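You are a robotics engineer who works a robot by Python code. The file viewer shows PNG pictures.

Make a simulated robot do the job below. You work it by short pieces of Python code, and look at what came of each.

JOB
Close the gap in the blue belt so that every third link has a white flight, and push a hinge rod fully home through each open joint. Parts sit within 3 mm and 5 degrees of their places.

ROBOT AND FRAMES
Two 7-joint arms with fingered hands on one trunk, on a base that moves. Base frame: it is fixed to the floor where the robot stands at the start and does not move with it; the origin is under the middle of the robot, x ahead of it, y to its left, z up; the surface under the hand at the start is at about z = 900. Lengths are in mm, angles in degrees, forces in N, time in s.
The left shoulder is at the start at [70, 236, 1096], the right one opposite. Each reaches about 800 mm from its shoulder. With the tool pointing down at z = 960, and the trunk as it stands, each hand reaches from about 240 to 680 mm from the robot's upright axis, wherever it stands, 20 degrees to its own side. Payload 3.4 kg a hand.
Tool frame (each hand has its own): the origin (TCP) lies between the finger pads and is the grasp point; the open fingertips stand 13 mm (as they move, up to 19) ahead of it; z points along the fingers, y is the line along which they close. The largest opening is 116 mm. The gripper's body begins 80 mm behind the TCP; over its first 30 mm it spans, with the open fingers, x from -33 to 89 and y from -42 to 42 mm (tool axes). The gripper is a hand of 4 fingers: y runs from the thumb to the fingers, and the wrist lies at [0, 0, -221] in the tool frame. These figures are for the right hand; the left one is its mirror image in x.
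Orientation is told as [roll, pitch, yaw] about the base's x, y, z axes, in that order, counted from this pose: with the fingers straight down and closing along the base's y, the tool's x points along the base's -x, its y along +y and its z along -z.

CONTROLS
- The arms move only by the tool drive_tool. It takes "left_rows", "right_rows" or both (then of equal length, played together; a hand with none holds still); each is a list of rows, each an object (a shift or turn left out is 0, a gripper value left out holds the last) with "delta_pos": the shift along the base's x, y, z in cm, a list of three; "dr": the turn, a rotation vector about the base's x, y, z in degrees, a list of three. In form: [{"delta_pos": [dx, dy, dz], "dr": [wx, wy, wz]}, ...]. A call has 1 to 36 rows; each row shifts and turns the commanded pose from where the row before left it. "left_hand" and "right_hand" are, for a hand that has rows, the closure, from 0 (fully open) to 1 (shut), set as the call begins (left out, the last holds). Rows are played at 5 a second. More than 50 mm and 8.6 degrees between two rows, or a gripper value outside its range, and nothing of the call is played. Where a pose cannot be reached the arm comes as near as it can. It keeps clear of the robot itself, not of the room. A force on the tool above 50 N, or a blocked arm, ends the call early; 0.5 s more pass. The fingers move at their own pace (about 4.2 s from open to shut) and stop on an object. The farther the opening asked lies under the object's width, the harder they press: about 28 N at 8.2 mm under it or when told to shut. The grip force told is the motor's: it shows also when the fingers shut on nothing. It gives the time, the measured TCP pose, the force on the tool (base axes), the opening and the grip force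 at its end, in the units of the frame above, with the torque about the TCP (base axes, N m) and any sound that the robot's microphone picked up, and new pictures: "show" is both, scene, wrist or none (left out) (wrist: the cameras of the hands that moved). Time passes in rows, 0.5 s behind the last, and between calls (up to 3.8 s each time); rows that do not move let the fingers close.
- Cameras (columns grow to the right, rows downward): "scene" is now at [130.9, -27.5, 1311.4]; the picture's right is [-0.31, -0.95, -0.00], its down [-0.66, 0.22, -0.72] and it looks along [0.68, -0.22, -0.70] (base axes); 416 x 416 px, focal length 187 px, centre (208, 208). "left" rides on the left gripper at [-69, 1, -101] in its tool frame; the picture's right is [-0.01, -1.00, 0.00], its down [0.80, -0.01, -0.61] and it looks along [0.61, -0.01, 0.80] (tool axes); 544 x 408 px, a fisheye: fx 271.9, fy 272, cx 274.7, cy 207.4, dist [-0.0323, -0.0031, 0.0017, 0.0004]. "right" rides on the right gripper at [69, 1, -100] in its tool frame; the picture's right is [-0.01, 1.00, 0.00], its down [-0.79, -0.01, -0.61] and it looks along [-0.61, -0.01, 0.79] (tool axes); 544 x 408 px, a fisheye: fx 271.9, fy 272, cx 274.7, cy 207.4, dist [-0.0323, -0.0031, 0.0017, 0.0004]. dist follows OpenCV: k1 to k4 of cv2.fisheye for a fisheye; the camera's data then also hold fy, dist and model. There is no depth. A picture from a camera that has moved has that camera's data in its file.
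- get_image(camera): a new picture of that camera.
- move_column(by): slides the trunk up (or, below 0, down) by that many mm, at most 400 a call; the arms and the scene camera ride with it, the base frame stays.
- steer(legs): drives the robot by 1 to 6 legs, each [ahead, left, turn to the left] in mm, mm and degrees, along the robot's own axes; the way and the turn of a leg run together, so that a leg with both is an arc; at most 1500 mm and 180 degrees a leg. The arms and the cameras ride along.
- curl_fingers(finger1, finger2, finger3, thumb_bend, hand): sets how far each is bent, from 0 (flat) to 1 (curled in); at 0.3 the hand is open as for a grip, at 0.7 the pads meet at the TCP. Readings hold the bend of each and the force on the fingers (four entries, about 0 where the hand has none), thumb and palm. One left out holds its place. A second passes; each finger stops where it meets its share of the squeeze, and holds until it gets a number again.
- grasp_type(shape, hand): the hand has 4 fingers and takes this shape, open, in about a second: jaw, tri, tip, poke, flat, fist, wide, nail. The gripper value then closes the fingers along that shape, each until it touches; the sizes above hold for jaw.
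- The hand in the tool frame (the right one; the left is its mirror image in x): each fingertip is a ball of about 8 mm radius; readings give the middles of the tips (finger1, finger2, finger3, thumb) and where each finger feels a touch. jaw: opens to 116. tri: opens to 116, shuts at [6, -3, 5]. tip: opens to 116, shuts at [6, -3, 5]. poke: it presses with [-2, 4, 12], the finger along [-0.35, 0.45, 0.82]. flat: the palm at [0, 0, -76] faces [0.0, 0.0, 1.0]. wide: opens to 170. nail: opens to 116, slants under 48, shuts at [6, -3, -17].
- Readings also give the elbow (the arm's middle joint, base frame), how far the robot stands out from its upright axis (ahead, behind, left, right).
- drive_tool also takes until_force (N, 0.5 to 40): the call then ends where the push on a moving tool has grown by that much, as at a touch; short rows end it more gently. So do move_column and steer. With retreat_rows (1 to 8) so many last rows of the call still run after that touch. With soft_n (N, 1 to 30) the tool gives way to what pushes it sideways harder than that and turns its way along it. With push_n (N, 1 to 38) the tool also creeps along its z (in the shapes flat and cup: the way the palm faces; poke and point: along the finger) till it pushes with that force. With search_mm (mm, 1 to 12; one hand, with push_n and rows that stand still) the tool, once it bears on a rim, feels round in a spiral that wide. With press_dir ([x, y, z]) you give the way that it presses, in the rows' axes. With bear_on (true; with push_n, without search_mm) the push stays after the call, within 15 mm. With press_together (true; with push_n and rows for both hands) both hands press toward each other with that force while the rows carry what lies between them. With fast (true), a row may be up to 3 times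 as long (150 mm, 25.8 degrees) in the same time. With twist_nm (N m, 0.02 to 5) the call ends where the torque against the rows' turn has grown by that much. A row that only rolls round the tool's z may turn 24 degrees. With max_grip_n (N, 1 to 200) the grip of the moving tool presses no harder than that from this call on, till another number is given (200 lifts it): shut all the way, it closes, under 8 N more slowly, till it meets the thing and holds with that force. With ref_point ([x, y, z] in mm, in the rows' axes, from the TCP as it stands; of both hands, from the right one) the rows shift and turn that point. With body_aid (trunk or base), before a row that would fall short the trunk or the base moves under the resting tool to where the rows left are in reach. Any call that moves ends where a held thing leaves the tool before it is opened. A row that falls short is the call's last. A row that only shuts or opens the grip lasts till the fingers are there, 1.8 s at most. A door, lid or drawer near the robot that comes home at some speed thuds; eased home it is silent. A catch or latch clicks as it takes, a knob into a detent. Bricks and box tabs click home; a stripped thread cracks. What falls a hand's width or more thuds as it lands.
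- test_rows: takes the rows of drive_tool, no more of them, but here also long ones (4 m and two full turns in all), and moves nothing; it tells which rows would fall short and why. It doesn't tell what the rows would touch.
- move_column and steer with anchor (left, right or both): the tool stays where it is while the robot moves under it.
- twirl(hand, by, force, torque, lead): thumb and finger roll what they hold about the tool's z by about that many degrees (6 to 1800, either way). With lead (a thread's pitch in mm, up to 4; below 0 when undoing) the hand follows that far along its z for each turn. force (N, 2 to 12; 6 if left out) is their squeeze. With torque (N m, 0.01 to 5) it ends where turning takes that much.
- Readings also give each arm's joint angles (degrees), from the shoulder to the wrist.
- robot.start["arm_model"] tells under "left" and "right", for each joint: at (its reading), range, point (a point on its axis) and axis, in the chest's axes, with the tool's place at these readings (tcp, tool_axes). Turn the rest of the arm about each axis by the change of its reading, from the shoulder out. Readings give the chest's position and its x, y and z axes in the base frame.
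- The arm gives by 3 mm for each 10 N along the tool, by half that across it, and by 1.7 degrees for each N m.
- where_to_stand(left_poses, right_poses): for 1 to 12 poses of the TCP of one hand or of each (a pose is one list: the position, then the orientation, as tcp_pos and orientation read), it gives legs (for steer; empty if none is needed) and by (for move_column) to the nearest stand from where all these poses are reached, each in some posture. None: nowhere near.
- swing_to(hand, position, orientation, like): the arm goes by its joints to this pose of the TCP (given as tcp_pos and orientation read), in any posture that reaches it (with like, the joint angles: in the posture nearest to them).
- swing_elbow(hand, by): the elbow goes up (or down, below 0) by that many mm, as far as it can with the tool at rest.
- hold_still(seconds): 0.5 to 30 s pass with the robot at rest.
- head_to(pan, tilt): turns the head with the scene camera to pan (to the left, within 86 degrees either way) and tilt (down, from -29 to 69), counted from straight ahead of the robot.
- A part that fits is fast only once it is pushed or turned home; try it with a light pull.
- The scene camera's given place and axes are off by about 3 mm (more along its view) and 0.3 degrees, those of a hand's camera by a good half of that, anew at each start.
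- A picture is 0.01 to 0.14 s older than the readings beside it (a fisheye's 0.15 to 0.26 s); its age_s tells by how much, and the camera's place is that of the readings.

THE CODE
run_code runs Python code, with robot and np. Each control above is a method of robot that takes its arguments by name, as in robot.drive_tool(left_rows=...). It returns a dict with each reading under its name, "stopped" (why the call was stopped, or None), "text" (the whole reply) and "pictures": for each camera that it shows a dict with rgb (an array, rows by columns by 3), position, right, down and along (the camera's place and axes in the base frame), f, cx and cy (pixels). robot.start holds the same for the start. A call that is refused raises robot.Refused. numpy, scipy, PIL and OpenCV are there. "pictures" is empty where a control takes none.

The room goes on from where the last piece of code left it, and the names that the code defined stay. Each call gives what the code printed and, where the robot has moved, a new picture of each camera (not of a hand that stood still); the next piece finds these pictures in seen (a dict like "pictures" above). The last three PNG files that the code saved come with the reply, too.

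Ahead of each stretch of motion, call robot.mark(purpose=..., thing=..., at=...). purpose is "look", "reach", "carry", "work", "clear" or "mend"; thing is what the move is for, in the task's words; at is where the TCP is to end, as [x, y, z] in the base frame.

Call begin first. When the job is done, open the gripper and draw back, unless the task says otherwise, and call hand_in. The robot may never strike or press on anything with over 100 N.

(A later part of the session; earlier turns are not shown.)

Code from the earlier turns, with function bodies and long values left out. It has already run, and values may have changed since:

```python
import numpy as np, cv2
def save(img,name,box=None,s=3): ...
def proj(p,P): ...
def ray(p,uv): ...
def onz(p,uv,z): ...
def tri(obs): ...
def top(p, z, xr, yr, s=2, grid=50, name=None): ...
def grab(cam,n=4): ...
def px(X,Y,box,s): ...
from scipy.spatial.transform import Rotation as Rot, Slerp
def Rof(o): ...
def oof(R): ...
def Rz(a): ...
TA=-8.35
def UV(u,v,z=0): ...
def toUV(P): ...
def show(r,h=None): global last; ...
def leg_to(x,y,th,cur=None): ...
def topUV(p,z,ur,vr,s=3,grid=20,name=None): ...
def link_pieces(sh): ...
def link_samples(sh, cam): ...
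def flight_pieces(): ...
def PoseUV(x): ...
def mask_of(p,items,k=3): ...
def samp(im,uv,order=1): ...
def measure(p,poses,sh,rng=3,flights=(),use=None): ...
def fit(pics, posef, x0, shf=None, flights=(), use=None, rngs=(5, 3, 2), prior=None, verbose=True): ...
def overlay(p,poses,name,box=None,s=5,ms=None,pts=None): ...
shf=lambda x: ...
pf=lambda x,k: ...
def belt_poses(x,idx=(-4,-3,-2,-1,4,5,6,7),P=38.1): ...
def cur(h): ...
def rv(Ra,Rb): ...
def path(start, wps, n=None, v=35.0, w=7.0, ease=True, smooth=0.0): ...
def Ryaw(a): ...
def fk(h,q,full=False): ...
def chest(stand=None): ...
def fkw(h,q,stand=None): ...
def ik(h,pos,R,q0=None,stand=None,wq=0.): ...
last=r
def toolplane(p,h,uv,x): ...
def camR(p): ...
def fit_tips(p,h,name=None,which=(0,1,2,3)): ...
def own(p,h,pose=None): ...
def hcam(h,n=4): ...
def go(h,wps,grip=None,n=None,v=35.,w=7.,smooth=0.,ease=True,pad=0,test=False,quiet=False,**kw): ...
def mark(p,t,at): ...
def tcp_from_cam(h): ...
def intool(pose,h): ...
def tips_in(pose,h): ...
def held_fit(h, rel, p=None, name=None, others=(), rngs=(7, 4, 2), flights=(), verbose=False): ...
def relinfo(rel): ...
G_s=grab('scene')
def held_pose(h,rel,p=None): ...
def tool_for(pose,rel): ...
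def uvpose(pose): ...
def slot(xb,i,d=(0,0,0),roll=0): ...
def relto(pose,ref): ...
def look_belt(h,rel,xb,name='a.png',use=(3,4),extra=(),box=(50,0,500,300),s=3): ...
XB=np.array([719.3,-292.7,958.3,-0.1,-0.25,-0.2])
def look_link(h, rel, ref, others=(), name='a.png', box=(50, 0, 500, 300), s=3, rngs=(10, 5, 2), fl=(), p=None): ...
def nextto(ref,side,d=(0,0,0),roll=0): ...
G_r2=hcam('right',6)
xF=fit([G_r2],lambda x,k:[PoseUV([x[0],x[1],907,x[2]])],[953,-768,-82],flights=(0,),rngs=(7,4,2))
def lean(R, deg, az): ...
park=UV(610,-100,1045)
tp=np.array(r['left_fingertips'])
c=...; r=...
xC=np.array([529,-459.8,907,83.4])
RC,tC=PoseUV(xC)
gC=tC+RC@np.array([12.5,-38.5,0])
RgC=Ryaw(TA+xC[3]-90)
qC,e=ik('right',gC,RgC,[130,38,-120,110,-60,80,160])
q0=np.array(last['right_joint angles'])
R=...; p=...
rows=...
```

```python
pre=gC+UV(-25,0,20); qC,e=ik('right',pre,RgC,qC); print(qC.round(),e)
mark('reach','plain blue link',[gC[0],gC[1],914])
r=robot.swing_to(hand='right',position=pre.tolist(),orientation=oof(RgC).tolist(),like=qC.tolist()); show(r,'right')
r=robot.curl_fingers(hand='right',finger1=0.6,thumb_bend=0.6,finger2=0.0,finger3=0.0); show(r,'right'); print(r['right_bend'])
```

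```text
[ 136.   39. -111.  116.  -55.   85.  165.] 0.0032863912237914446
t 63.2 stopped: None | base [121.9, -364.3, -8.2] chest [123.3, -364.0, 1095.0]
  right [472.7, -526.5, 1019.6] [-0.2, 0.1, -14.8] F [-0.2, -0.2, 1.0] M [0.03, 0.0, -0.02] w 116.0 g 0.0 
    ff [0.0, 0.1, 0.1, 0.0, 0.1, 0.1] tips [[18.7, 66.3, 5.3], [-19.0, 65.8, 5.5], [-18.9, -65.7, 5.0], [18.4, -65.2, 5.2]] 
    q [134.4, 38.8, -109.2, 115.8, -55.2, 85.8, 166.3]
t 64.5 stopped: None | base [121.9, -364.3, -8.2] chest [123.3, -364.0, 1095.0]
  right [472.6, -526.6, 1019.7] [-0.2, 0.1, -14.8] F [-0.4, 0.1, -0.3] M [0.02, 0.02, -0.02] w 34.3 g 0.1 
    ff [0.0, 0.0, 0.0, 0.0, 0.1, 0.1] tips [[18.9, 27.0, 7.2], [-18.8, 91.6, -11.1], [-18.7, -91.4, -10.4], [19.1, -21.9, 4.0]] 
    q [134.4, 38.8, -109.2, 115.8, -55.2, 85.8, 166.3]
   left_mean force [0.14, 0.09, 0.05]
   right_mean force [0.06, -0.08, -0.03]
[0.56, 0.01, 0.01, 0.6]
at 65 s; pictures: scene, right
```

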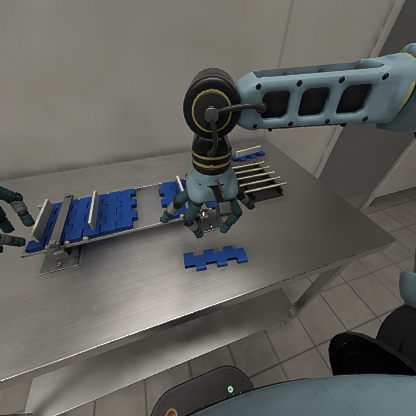

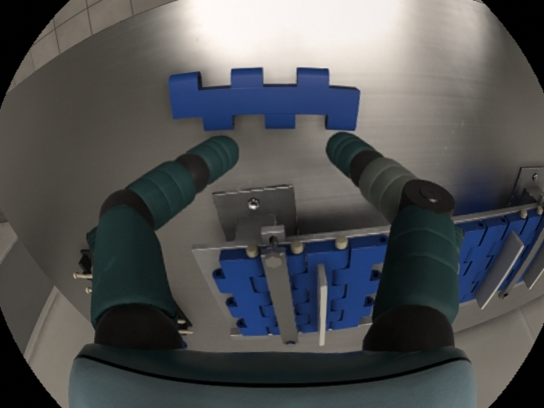

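```python
K_r=hcam('right'); xC2=fit([K_r],lambda x,k:[PoseUV(x)],xC,rngs=(7,4,2))
RC,tC=PoseUV(xC2); g=tC+RC@np.array([12.5,-38.5,0]); g[2]=932; RgC=Ryaw(TA+xC2[3]-90)
go('right',[(g+[0,0,25],RgC),(g,RgC)],v=25,smooth=12); print(g,last['right_bend'])
p=hcam('right')
try:
    xC3=fit([p],lambda x,k:[PoseUV(x)],xC2,rngs=(12,7,4,2)); c,R=cur('right'); overlay(p,[PoseUV(xC3)],'a.png',(70,20,470,260),3,ms=fit.ms[0],pts=[c+R@np.array(a) for a in last['right_fingertips']]); print(tips_in(PoseUV(xC3),'right'))
except Exception as e: print(e)
```

```text
fit [ 527.47 -459.27  907.02   83.33] sd [0.03 0.02 0.08 0.03] n [141] rms 0.19
t 66.2 stopped: None | base [121.9, -364.3, -8.2] chest [123.5, -364.0, 1095.0]
  right [496.0, -527.9, 933.6] [0.2, 0.2, -14.9] F [-0.7, 0.9, 0.1] M [0.03, 0.0, 0.01] w 30.1 g 0.0 
    ff [0.1, 0.1, 0.0, 0.1, 0.0, 0.1] tips [[18.1, 23.3, 3.7], [-18.8, 91.6, -11.1], [-18.7, -91.4, -10.4], [19.1, -21.9, 4.0]] 
    q [125.2, 37.1, -115.8, 117.1, -66.2, 75.5, 167.2]
   right joints allow a turn about the tool's z of [20.0, -340.0]
[ 495.60922434 -528.90358111  932.        ] [0.6, 0.01, 0.01, 0.6]
fit [ 527.84 -459.08  906.78   83.26] sd [0.02 0.02 0.05 0.03] n [114] rms 0.24
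[[ 36.6 -20.1  23.3]
 [105.  -56.8  38.2]
 [-78.  -57.3  36.8]
 [ -8.6 -19.2  22.8]]
at 66 s; pictures: scene, right, a.png
```

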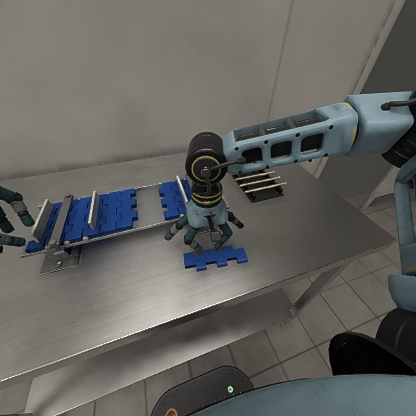

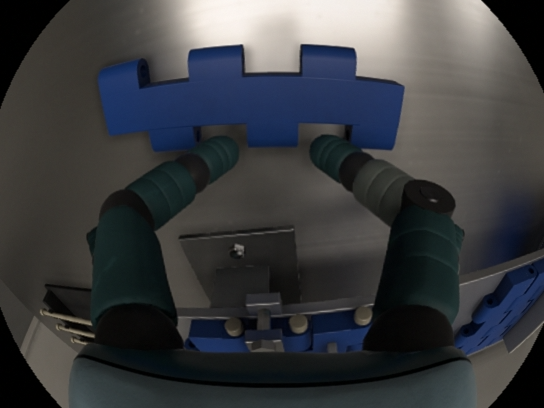

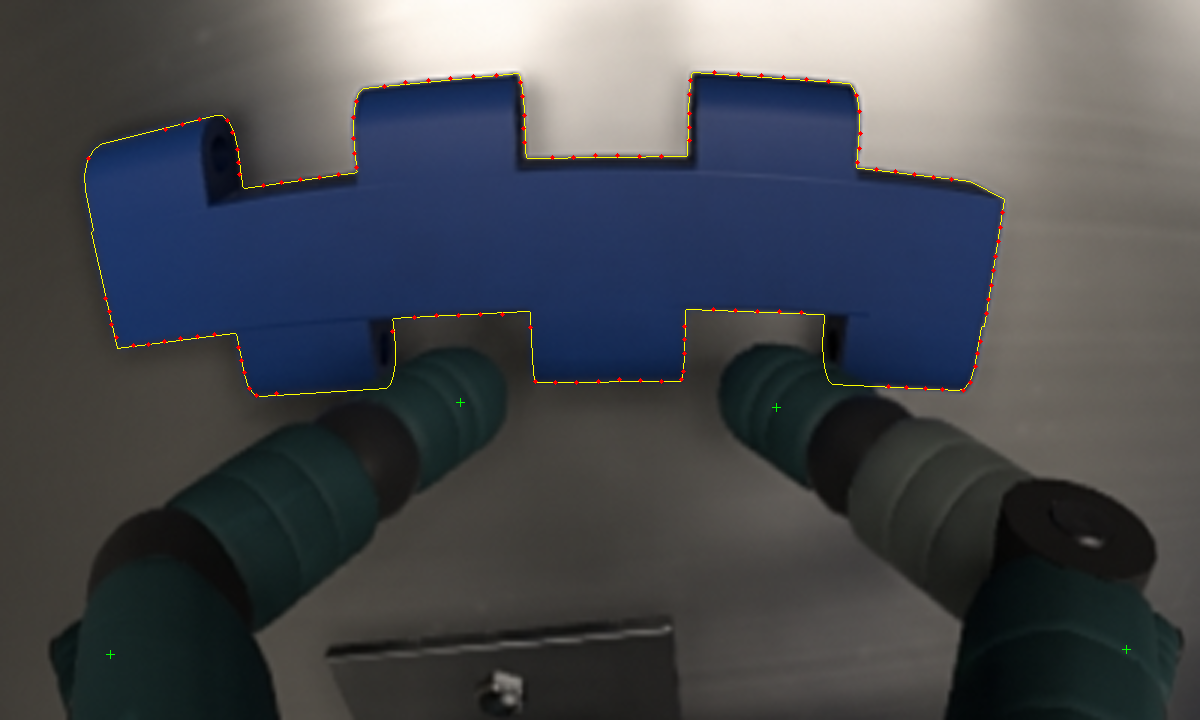

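```python
RC,tC=PoseUV(xC3); g=tC+RC@np.array([12.5,-38.8,0]); R=Ryaw(TA+xC3[3]-90)
go('right',[([g[0],g[1],928],R),([g[0],g[1],914.0],R)],v=5,until_force=3,smooth=1.5)
p=hcam('right'); xC4=fit([p],lambda x,k:[PoseUV(x)],xC3,rngs=(7,4,2)); tp=tips_in(PoseUV(xC4),'right'); print(tp); m=(tp[0]+tp[3])/2
if abs(m[0]-13.1)<2.5 and -22<m[1]<-17.5 and m[2]<3.6:
    r=robot.curl_fingers(hand='right',finger1=0.72,thumb_bend=0.72); show(r,'right'); print(r['right_bend'])
    relC=held_fit('right',intool(PoseUV(xC4),'right'),name='a.png',rngs=(12,7,4,2)); print(relC[1],uvpose(held_pose('right',relC)).round(1))
```

```text
t 67.8 stopped: None | base [121.9, -364.3, -8.2] chest [123.5, -364.0, 1095.0]
  right [494.9, -529.0, 914.0] [0.0, -0.3, -15.5] F [-0.4, 0.6, 0.5] M [0.0, 0.0, 0.0] w 30.1 g 0.9 
    ff [0.2, 0.0, 0.0, 0.0, 1.0, 0.1] tips [[18.1, 23.3, 3.7], [-18.8, 91.6, -11.1], [-18.7, -91.4, -10.4], [19.1, -21.9, 4.0]] 
    q [123.6, 36.9, -117.5, 118.2, -69.1, 73.1, 168.9]
   right_touch [None, None, None, [20.6, -23.8, 11.0]]
   right joints allow a turn about the tool's z of [20.0, -340.0]
fit [ 525.7  -458.92  907.68   83.23] sd [0.02 0.03 0.05 0.03] n [77] rms 0.24
[[ 35.6 -21.7   2.5]
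 [103.6 -59.   17.5]
 [-79.4 -57.7  16.8]
 [ -9.6 -20.4   2.2]]
t 68.6 stopped: None | base [121.9, -364.3, -8.2] chest [123.8, -365.0, 1095.5]
  right [495.0, -529.8, 915.6] [0.1, -0.3, -15.4] F [-0.9, -1.8, 7.3] M [0.01, 0.15, 0.06] w 20.0 g 10.6 
    ff [10.6, 0.0, 0.0, 0.1, 10.7, 0.0] tips [[19.9, 19.0, 6.2], [-18.8, 91.6, -11.1], [-18.7, -91.4, -10.4], [18.9, -16.0, 6.5]] 
    q [123.7, 36.9, -117.3, 118.0, -68.7, 73.3, 168.5]
   left_mean force [-0.05, -0.06, 0.06]
   right_mean force [0.27, -0.82, 3.64]
   right_touch [[19.4, 16.2, 9.1], None, None, [19.1, -13.2, 9.1]]
[0.62, 0.01, 0.01, 0.67]
fit [ 0.59 -0.19  1.25 -0.3  -0.15 -0.18] sd [0.03 0.03 0.05 0.19 0.07 0.03] n [83] rms 0.26
[ 39.70868459 -11.01378058   6.43580482] [ 526.  -458.3  908.9   83.    -0.3   -0.2]
at 69 s; pictures: scene, right, a.png
```

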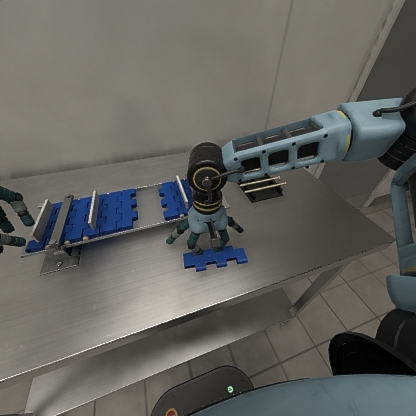

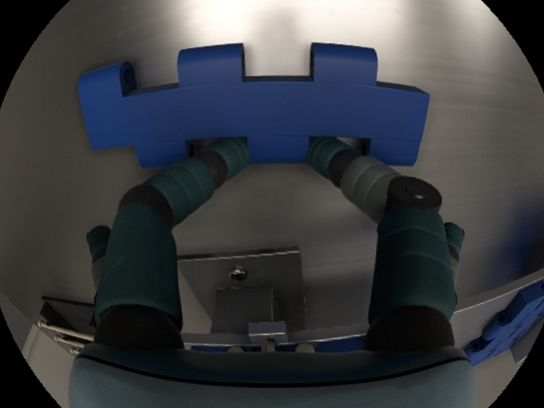

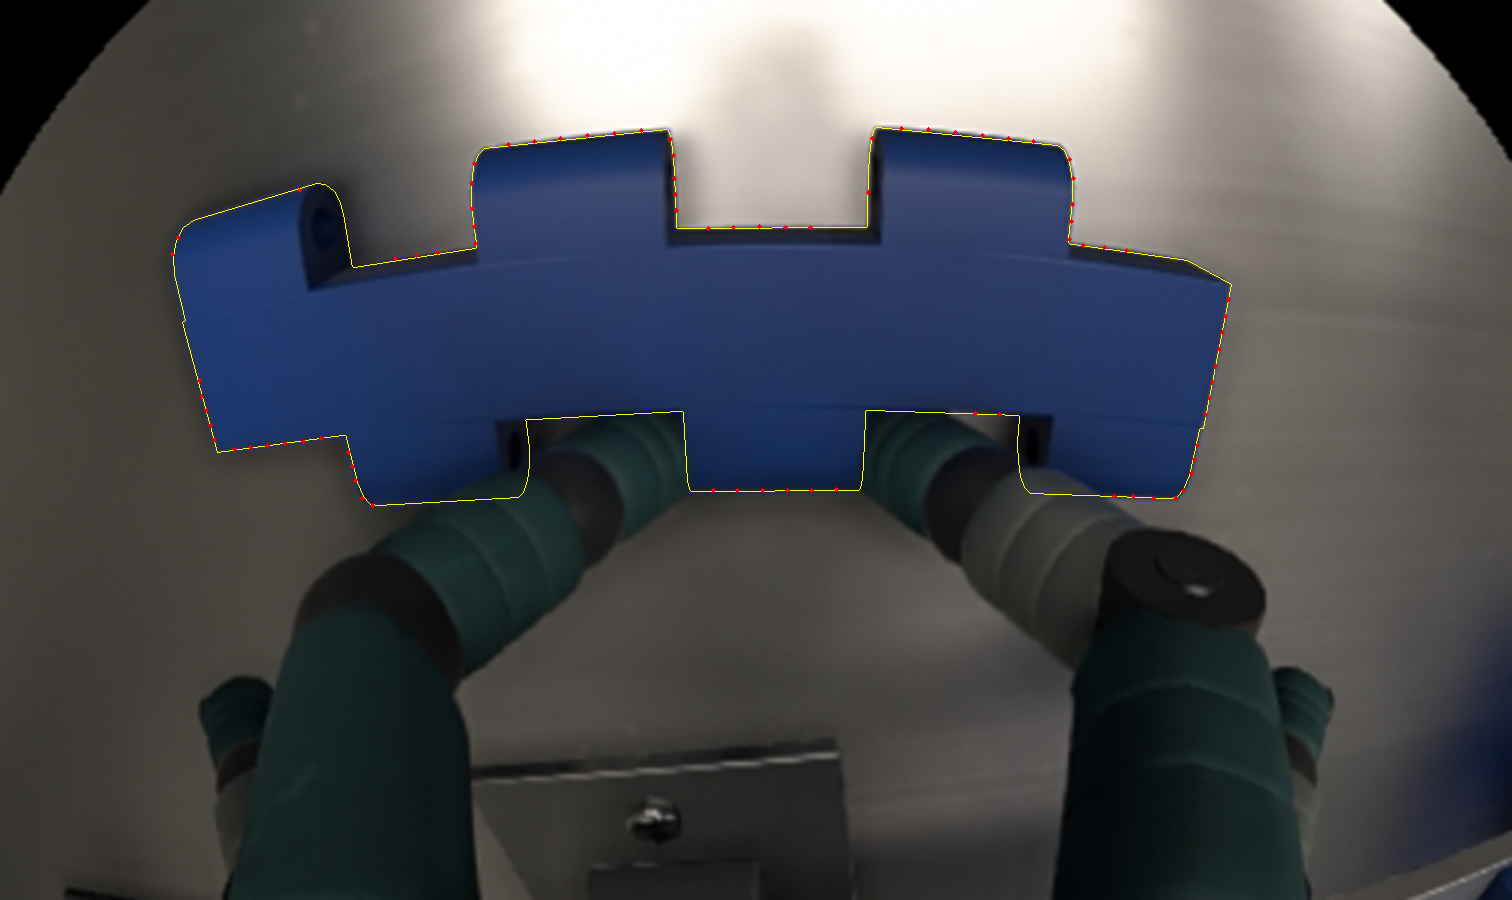

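```python
c,R=cur('right'); mark('carry','plain blue link',UV(707,-311,967))
go('right',[(c+[0,0,25],R)],v=8)
relC=held_fit('right',relC,name='a.png',rngs=(12,7,4,2)); print(relC[1],uvpose(held_pose('right',relC)).round(1),last['right_bend'])
```

```text
t 70.2 stopped: None | base [121.9, -364.3, -8.2] chest [124.6, -363.6, 1095.5]
  right [496.1, -529.2, 938.5] [0.1, -0.4, -15.5] F [-0.1, -0.5, -1.1] M [-0.02, -0.02, 0.01] w 19.9 g 6.4 
    ff [6.7, 0.0, 0.0, 0.0, 6.4, 0.0] tips [[19.5, 19.9, 6.6], [-18.8, 91.6, -11.1], [-18.7, -91.4, -10.4], [19.7, -14.6, 7.3]] 
    q [126.7, 37.1, -116.4, 117.4, -65.5, 75.4, 167.5]
   right_touch [[18.1, 14.8, 6.0], None, None, [19.4, -9.0, 4.7]]
   right joints allow a turn about the tool's z of [20.0, -340.0]
fit [  0.52  -1.92  -6.42 -21.36   0.38   0.29] sd [0.05 0.03 0.06 0.19 0.09 0.03] n [99] rms 0.29
[ 37.792814   -10.48937714  12.85348958] [ 529.  -457.2  925.4   83.2  -21.8    0.3] [0.61, 0.01, 0.01, 0.68]
at 70 s; pictures: scene, right, a.png
```

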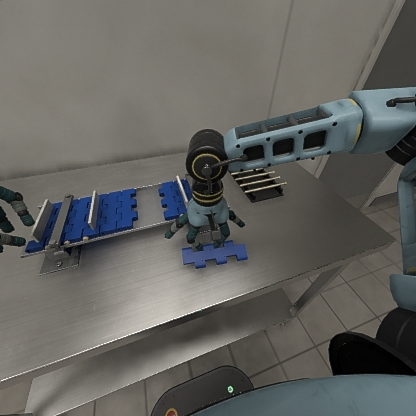

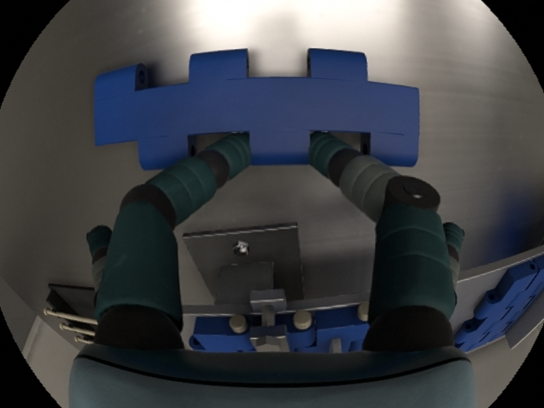

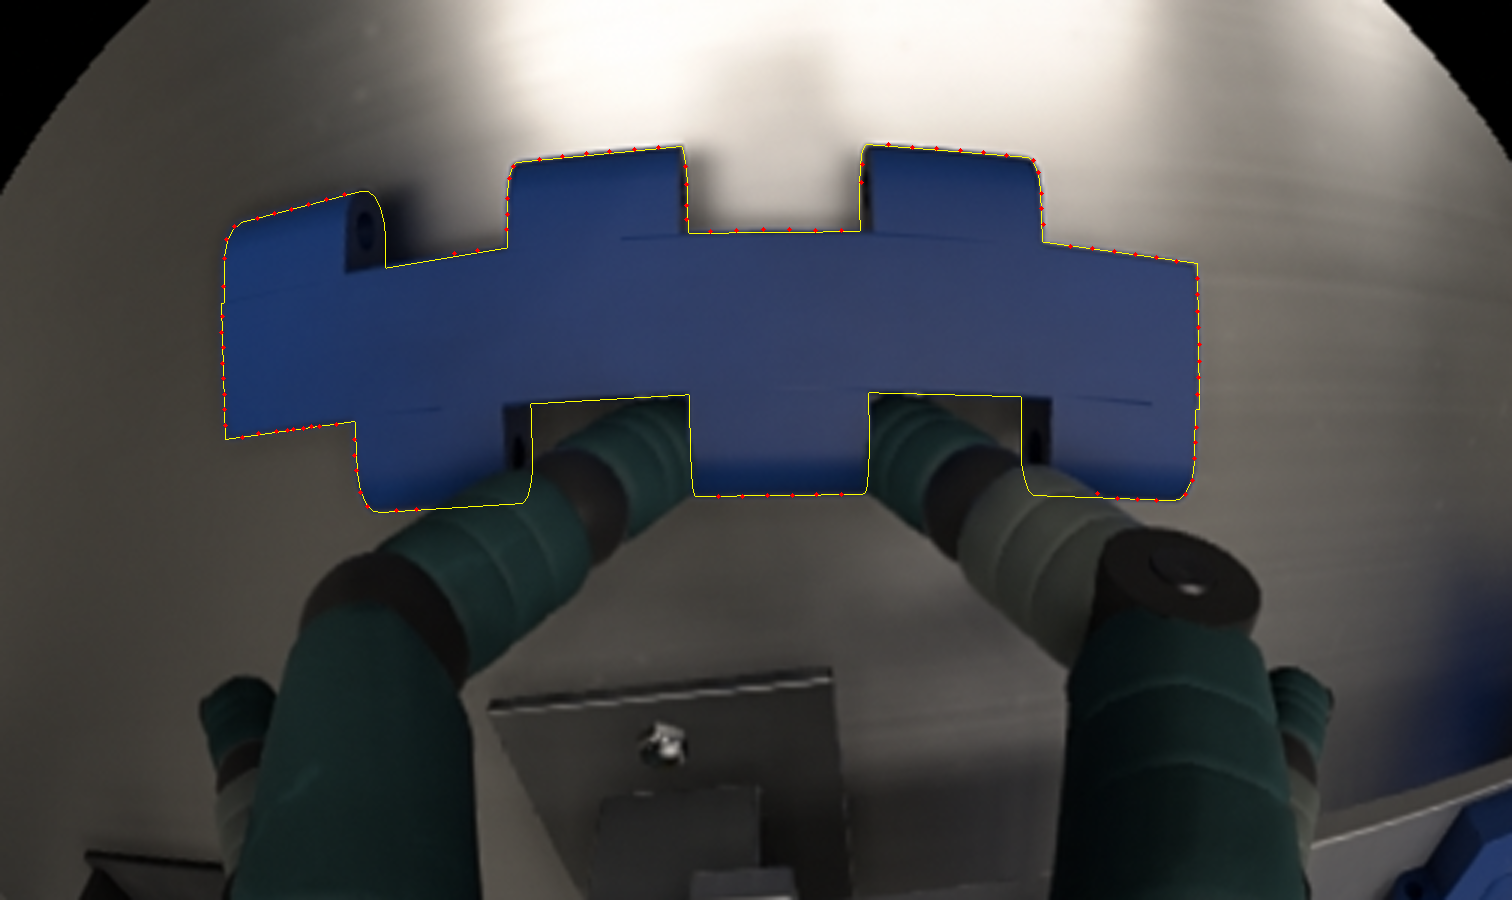

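```python
def flip(pose): return pose[0]@Rz(180),pose[1]
R0p=flip(slot(XB,4))      # right end's link, seen with +t toward the right
tg=tool_for(nextto(R0p,-1,(5,-17,42),-21.5),relC); print(toUV(tg[0]),oof(tg[1]))
c,R=cur('right')
rows=path((c,R),[(c+UV(0,15,75),Ryaw(TA+8)),(UV(610,-350,1035),Ryaw(TA+55)),(UV(698,-298,1035),Ryaw(TA+88)),tg],v=26,w=6,smooth=16)
t=robot.test_rows(right_rows=rows)['text']; print(len(rows),t)
if 'every row' in t:
    r=robot.drive_tool(right_rows=rows); show(r,'right')
    relC=held_fit('right',relC,name='a.png',others=belt_poses(XB,(0,1,4,5)),rngs=(12,7,4,2)); print(relC[1],uvpose(held_pose('right',relC)).round(1),last['right_bend'])
```

```text
[ 703.89998935 -294.76614202 1013.26722963] [ 0.17645041  0.11454303 81.24638474]
20 every row is in reach
right fingertips at the last pose, as now bent (base frame): [[630.0, -410.0, 1005.0], [565.0, -361.0, 1023.0], [747.0, -389.0, 1023.0], [665.0, -415.0, 1005.0]]
t 75.0 stopped: None | base [121.9, -364.3, -8.2] chest [124.7, -363.9, 1095.0]
  right [654.3, -392.5, 1013.3] [0.0, 0.1, 81.3] F [0.2, -0.8, -1.0] M [0.04, -0.01, -0.02] w 19.5 g 7.1 
    ff [7.2, 0.0, 0.0, 0.0, 7.1, 0.0] tips [[19.5, 19.9, 6.6], [-18.8, 91.6, -11.1], [-18.7, -91.4, -10.4], [19.7, -14.6, 7.3]] 
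    q [110.8, -7.4, -98.0, 44.6, -68.1, 97.3, 52.4]
   right_touch [[18.7, 15.0, 7.2], None, None, [18.6, -9.5, 5.6]]
   right joints allow a turn about the tool's z of [120.0, -220.0]
fit [-0.05  0.13 -0.4  -0.87  0.19 -0.13] sd [0.05 0.03 0.07 0.21 0.09 0.03] n [97] rms 0.28
[ 37.76944945 -10.5457351   13.27118065] [ 714.7 -331.2 1000.1  179.8  -22.1    0.5] [0.61, 0.01, 0.01, 0.68]
at 75 s; pictures: scene, right, a.png
```

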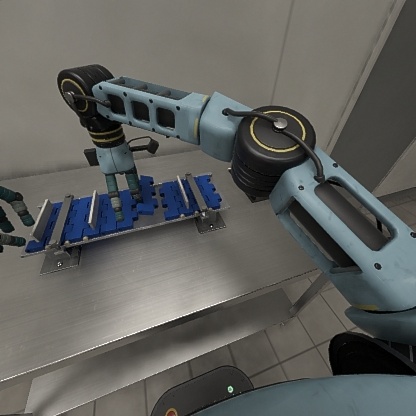

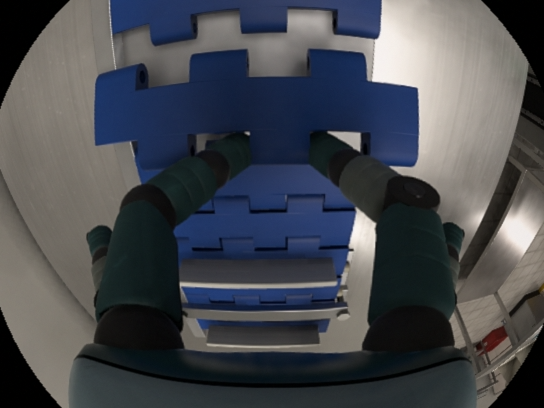

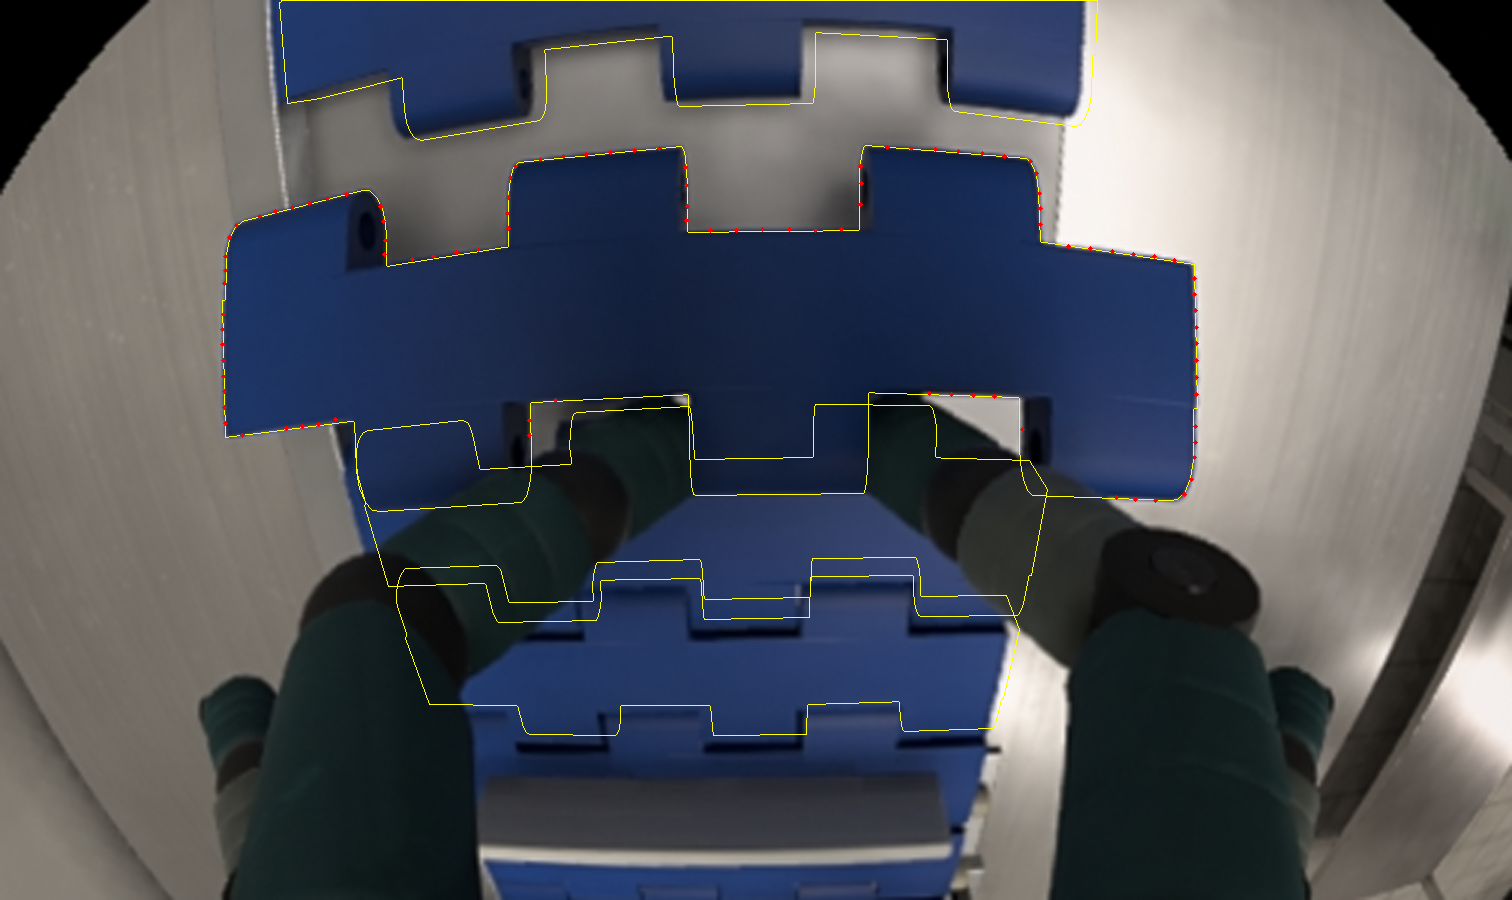

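```python
R0p,hp=look_link('right',relC,R0p,others=[nextto(R0p,1)]); print(relto(hp,nextto(R0p,-1)))
def reroll(rel,d):
    a=np.array([0,-19.05,0]); Rn=rel[0]@Rot.from_euler('x',d,degrees=True).as_matrix(); return Rn,rel[1]+rel[0]@a-Rn@a
relCf=reroll(relC,17)
t0=tool_for(nextto(R0p,-1,(4,-17,22),-5),relCf); tg=tool_for(nextto(R0p,-1,(2.8,-17,2.2),-5),relCf); print(toUV(tg[0]),oof(tg[1]))
go('right',[t0,tg],v=6,until_force=5,smooth=3)
p=hcam('right'); relC=held_fit('right',relCf,p,name='b.png',others=[R0p,slot(XB,1)],rngs=(9,5,2))
R0p,hp=look_link('right',relC,R0p,others=[nextto(R0p,1)],p=p); print(relto(hp,nextto(R0p,-1)))
```

```text
fit [ 721.45 -389.06  959.15  179.93    0.02    0.1 ] sd [0.07 0.06 0.18 0.09 0.43 0.19] n [71] rms 0.40
[  6.77 -19.76  40.98 -22.15   0.41  -0.17]
[ 708.39615    -294.78376608  969.02607687] [ 0.40574019  0.25255009 81.46547202]
t 78.3 stopped: None | base [121.9, -364.3, -8.2] chest [124.7, -363.8, 1095.0]
  right [657.5, -396.6, 969.3] [0.7, 0.6, 81.4] F [0.8, 0.5, 0.5] M [-0.02, -0.01, 0.01] w 19.5 g 7.0 
    ff [6.8, 0.0, 0.1, 0.0, 6.8, 0.1] tips [[19.5, 19.9, 6.6], [-18.8, 91.6, -11.1], [-18.7, -91.4, -10.4], [19.7, -14.6, 7.3]] 
    q [106.7, -6.4, -100.0, 47.4, -69.8, 93.4, 53.1]
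   right_touch [[19.4, 14.6, 6.0], None, None, [18.5, -9.2, 5.5]]
   right joints allow a turn about the tool's z of [120.0, -220.0]
fit [ 0.05  0.21 -0.08 -1.98  0.18 -0.11] sd [0.04 0.03 0.06 0.22 0.08 0.03] n [101] rms 0.30
fit [ 721.16 -391.34  958.93  180.23   -1.19   -0.23] sd [0.04 0.04 0.1  0.05 0.5  0.1 ] n [48] rms 0.32
[  2.64 -16.95   1.6   -5.42   0.21  -0.49]
at 78 s; pictures: scene, right, b.png, a.png
```

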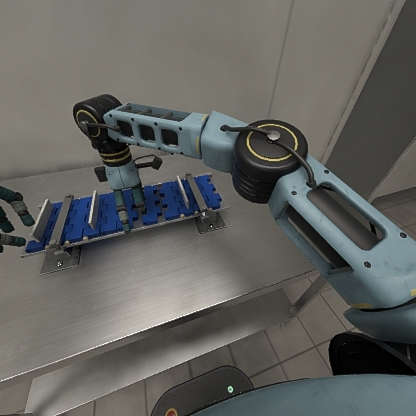

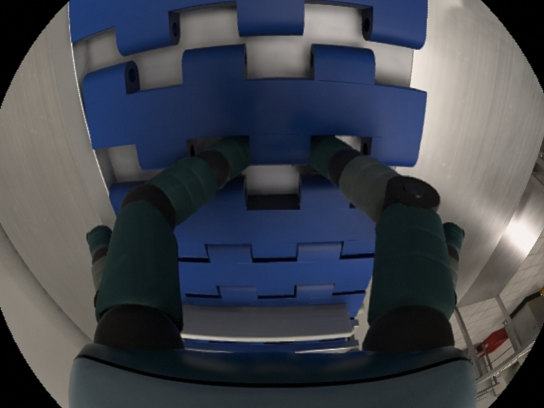

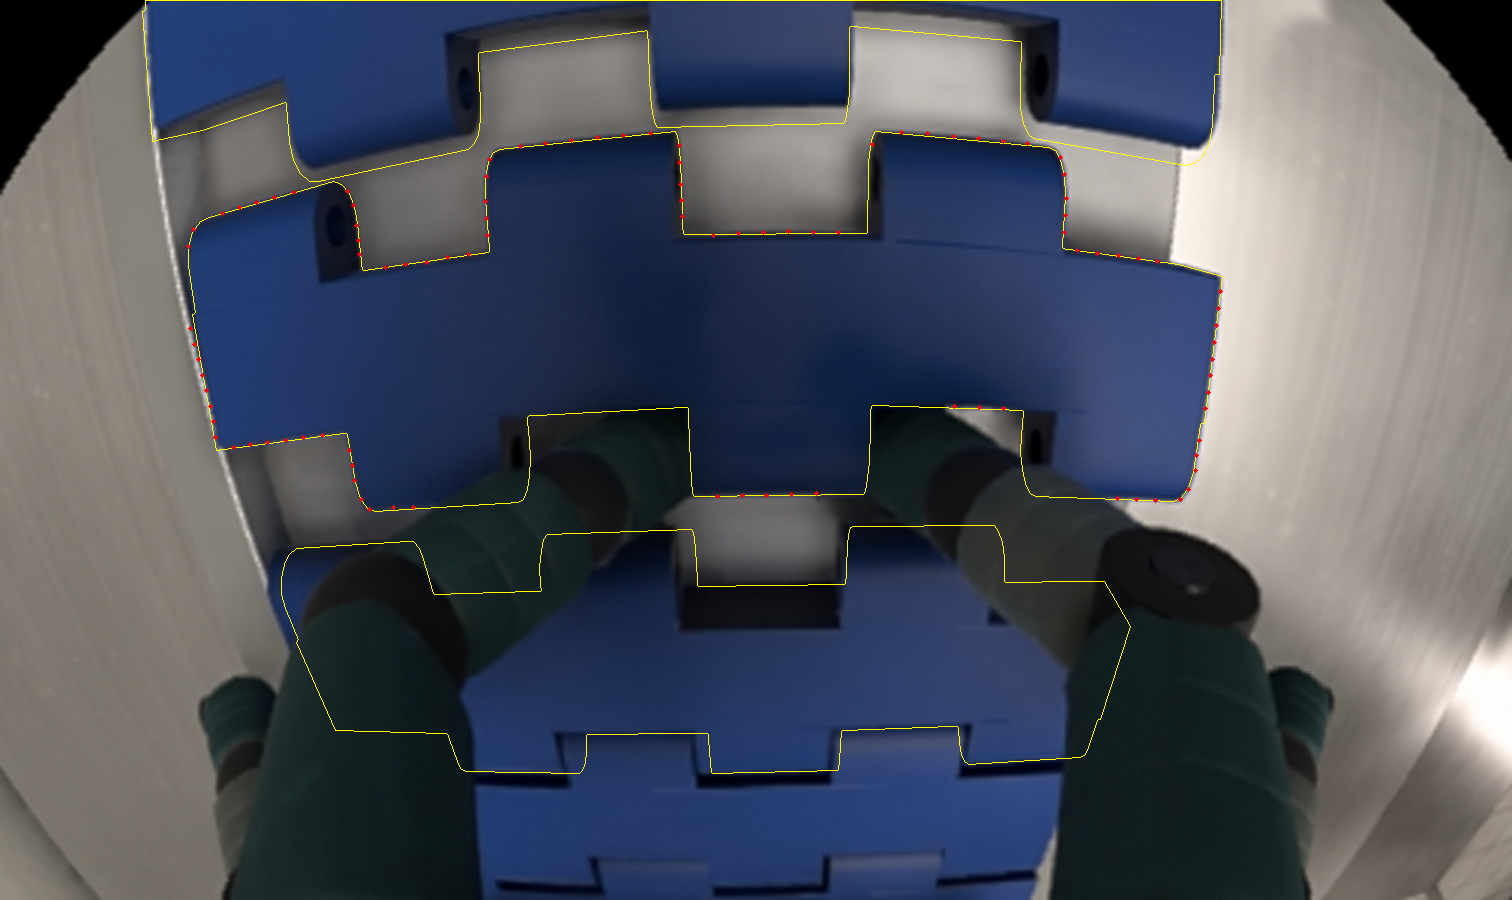

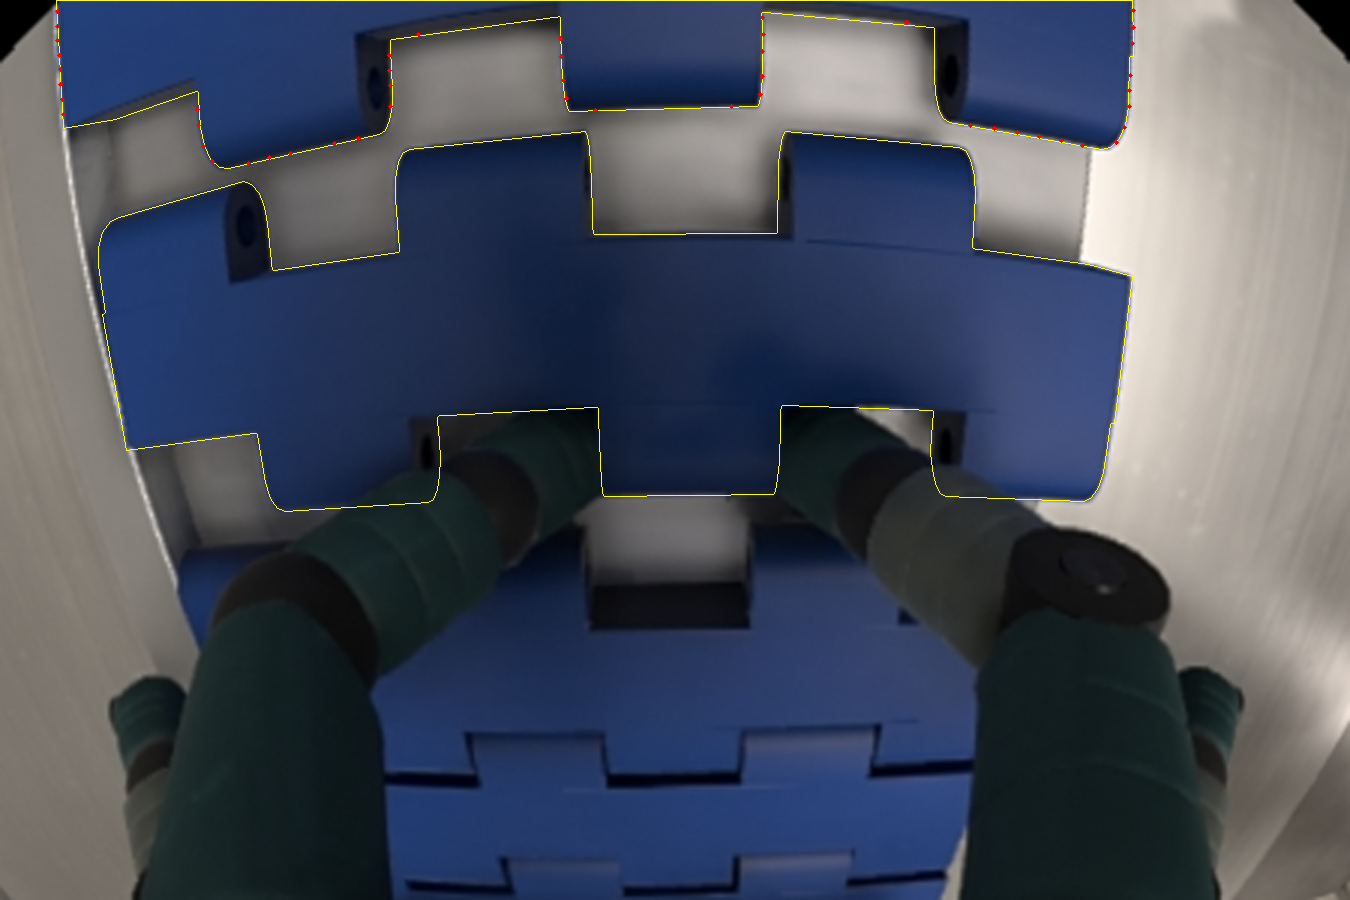

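```python
def shift(h,d,yaw=0,**kw):
    c,R=cur(h); return go(h,[(c+UV(*d),Rz(yaw)@R)],**kw)
shift('right',(2.5,-1.8,-0.3),0.45,n=2,until_force=5)
R0p,hp=look_link('right',relC,R0p,others=[nextto(R0p,1)]); e=relto(hp,nextto(R0p,-1)); print(e)
if abs(e[0])<1.0:
    shift('right',(e[0]*.5,e[1]+0.6,0),-e[5],v=3.5,until_force=4)
    R0p,hp=look_link('right',relC,R0p,others=[nextto(R0p,1)],rngs=(5,2)); e=relto(hp,nextto(R0p,-1)); print(e)
save(look_link.p['rgb'],'b.png',(60,0,460,260),3.6)
```

```text
t 79.4 stopped: None | base [121.9, -364.3, -8.2] chest [124.7, -363.7, 1095.0]
  right [658.7, -397.7, 967.6] [0.7, 0.3, 82.2] F [0.2, 0.1, -1.1] M [-0.02, -0.02, 0.0] w 19.5 g 6.8 
    ff [6.8, 0.0, 0.1, 0.0, 6.7, 0.0] tips [[19.5, 19.9, 6.6], [-18.8, 91.6, -11.1], [-18.7, -91.4, -10.4], [19.7, -14.6, 7.3]] 
    q [106.5, -6.2, -100.0, 47.1, -69.9, 93.3, 51.8]
   right_touch [[19.0, 15.3, 6.2], None, None, [17.4, -9.3, 6.6]]
   right joints allow a turn about the tool's z of [120.0, -220.0]
fit [ 720.23 -390.39  957.74 -179.79   -1.39   -0.14] sd [0.03 0.03 0.06 0.04 0.19 0.06] n [48] rms 0.22
[ -0.16 -15.24   0.75  -5.53   0.1    0.33]
t 81.2 stopped: None | base [121.9, -364.3, -8.2] chest [124.7, -364.0, 1095.0]
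  right [656.1, -413.6, 967.6] [0.7, 0.4, 81.7] F [0.4, -0.1, 0.5] M [-0.01, -0.02, -0.02] w 19.5 g 6.9 
    ff [6.9, 0.0, 0.0, 0.1, 6.8, 0.0] tips [[19.5, 19.9, 6.6], [-18.8, 91.6, -11.1], [-18.7, -91.4, -10.4], [19.7, -14.6, 7.3]] 
    q [106.8, -2.5, -100.1, 51.6, -70.0, 92.8, 53.0]
   right_touch [[18.1, 14.9, 7.1], None, None, [18.6, -9.2, 5.4]]
   right joints allow a turn about the tool's z of [120.0, -220.0]
fit [ 719.82 -391.61  958.23 -179.09   -0.4    -0.11] sd [0.47 0.59 0.14 0.44 0.64 0.57] n [25] rms 0.43
[-0.38 -0.23  1.35 -6.42  0.1  -0.87]
at 81 s; pictures: scene, right, a.png, b.png
```

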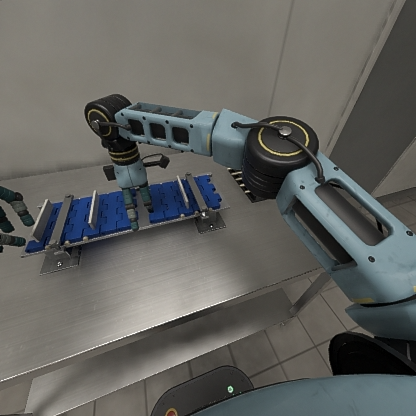

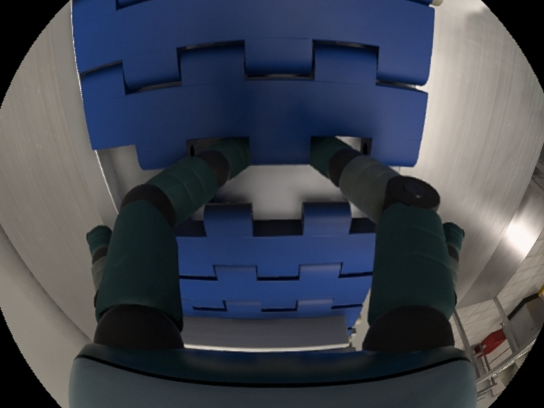

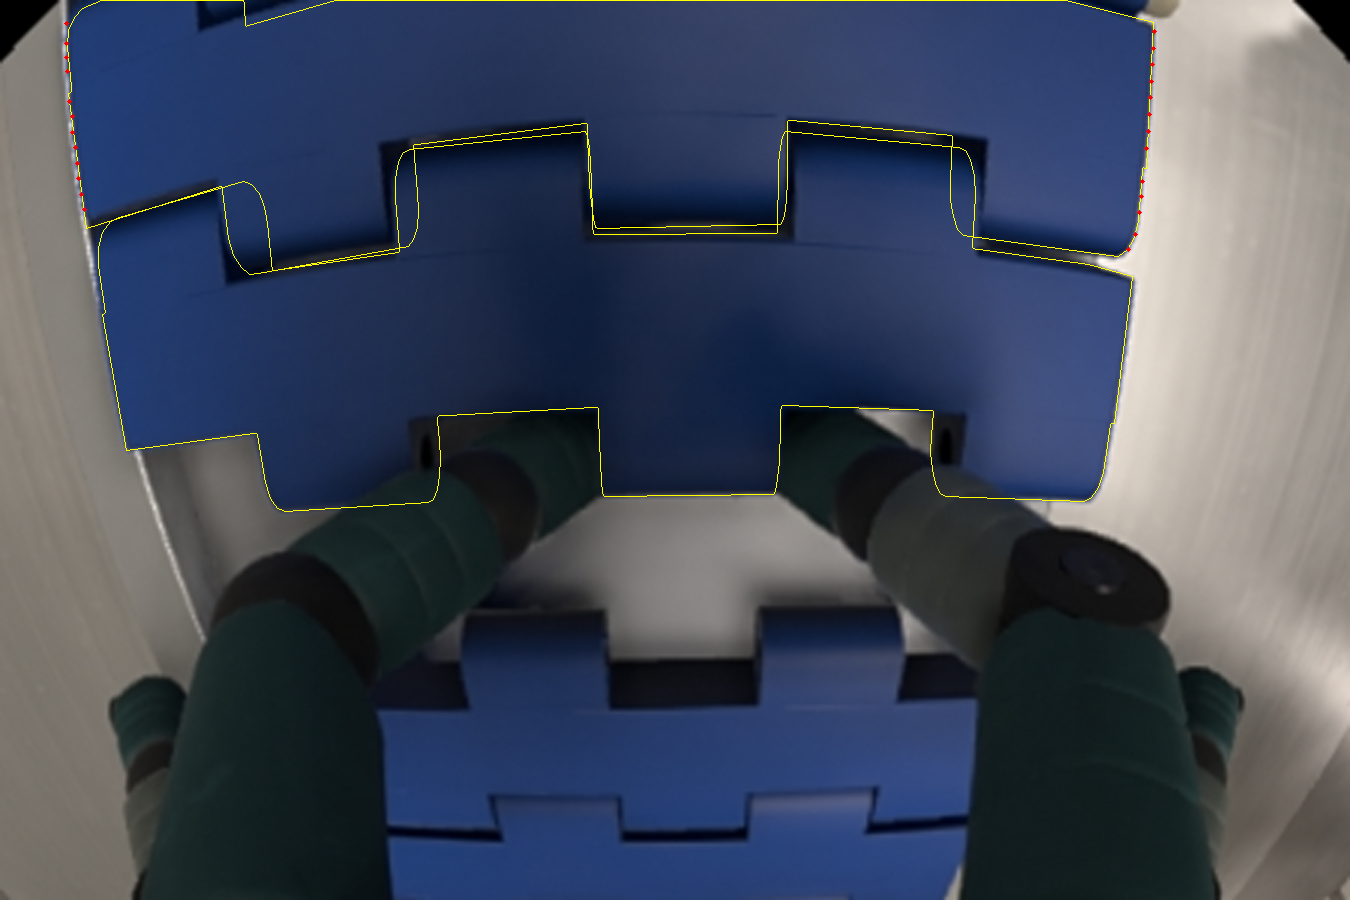

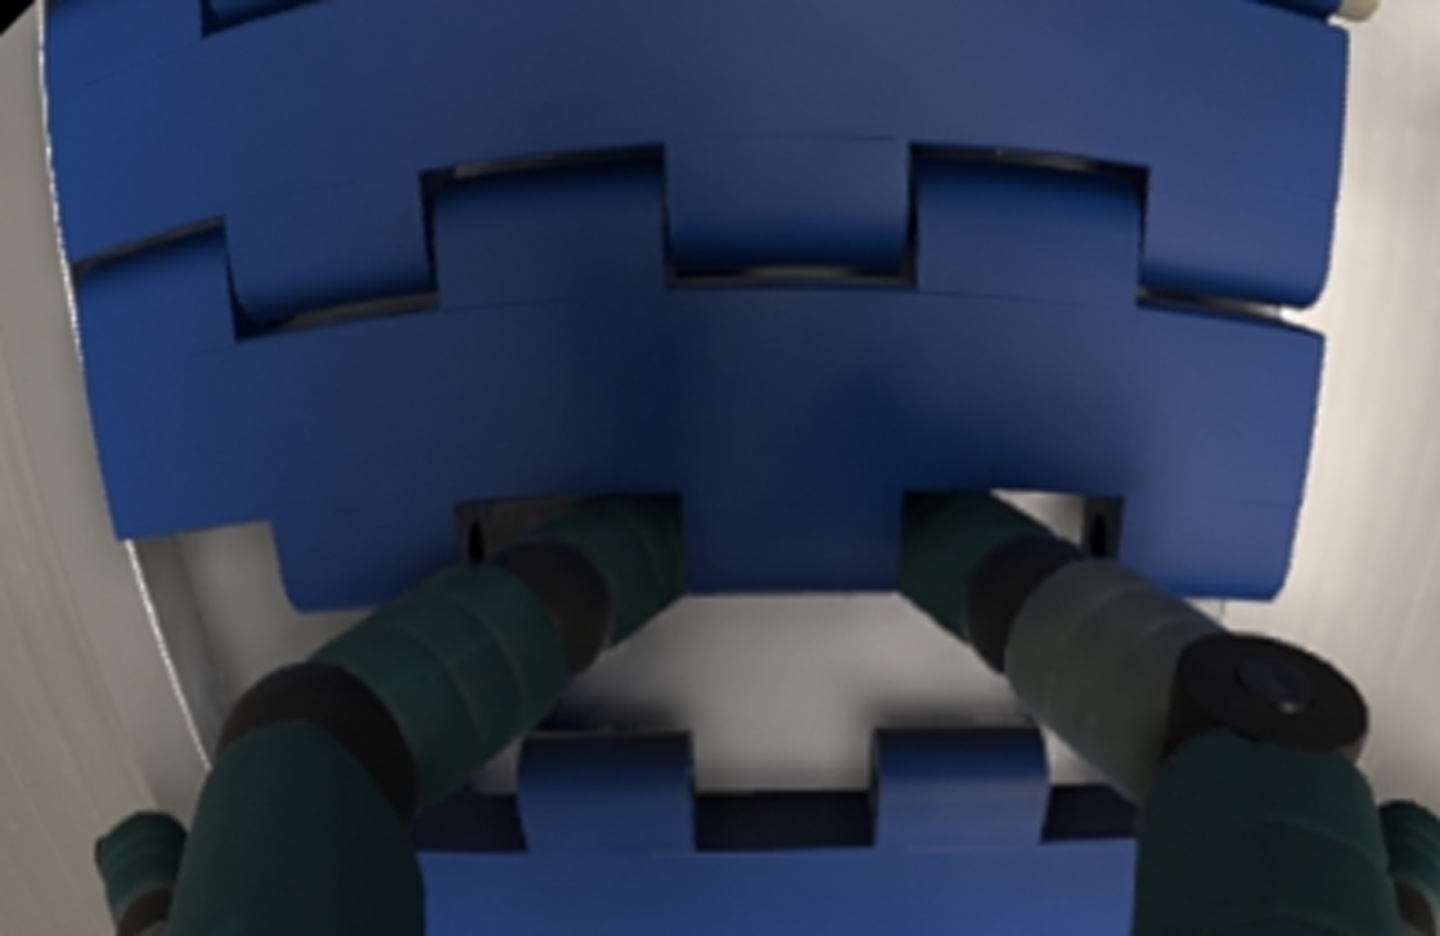

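```python
c,R=cur('right'); mark('clear','plain blue link',c+[0,0,70])
r=robot.curl_fingers(hand='right',finger1=0.582,thumb_bend=0.612); show(r,'right'); print(r['right_bend'])
p=hcam('right'); save(p['rgb'],'b.png',(60,0,460,260),3.6)
```

```text
t 82.5 stopped: None | base [121.9, -364.3, -8.2] chest [124.6, -363.9, 1095.0]
  right [656.1, -413.7, 967.6] [0.7, 0.4, 81.7] F [0.2, 0.5, 0.8] M [0.02, -0.01, -0.04] w 34.2 g 0.7 
    ff [0.2, 0.0, 0.0, 0.0, 0.1, 0.0] tips [[18.6, 24.4, 7.7], [-18.8, 91.6, -11.1], [-18.7, -91.4, -10.4], [19.7, -24.3, 7.7]] 
    q [106.8, -2.5, -100.1, 51.6, -70.0, 92.8, 53.0]
   left_mean force [0.14, 0.03, 0.11]
   right_mean force [-0.08, 0.31, 0.1]
[0.58, 0.01, 0.01, 0.61]
at 83 s; pictures: scene, right, b.png
```

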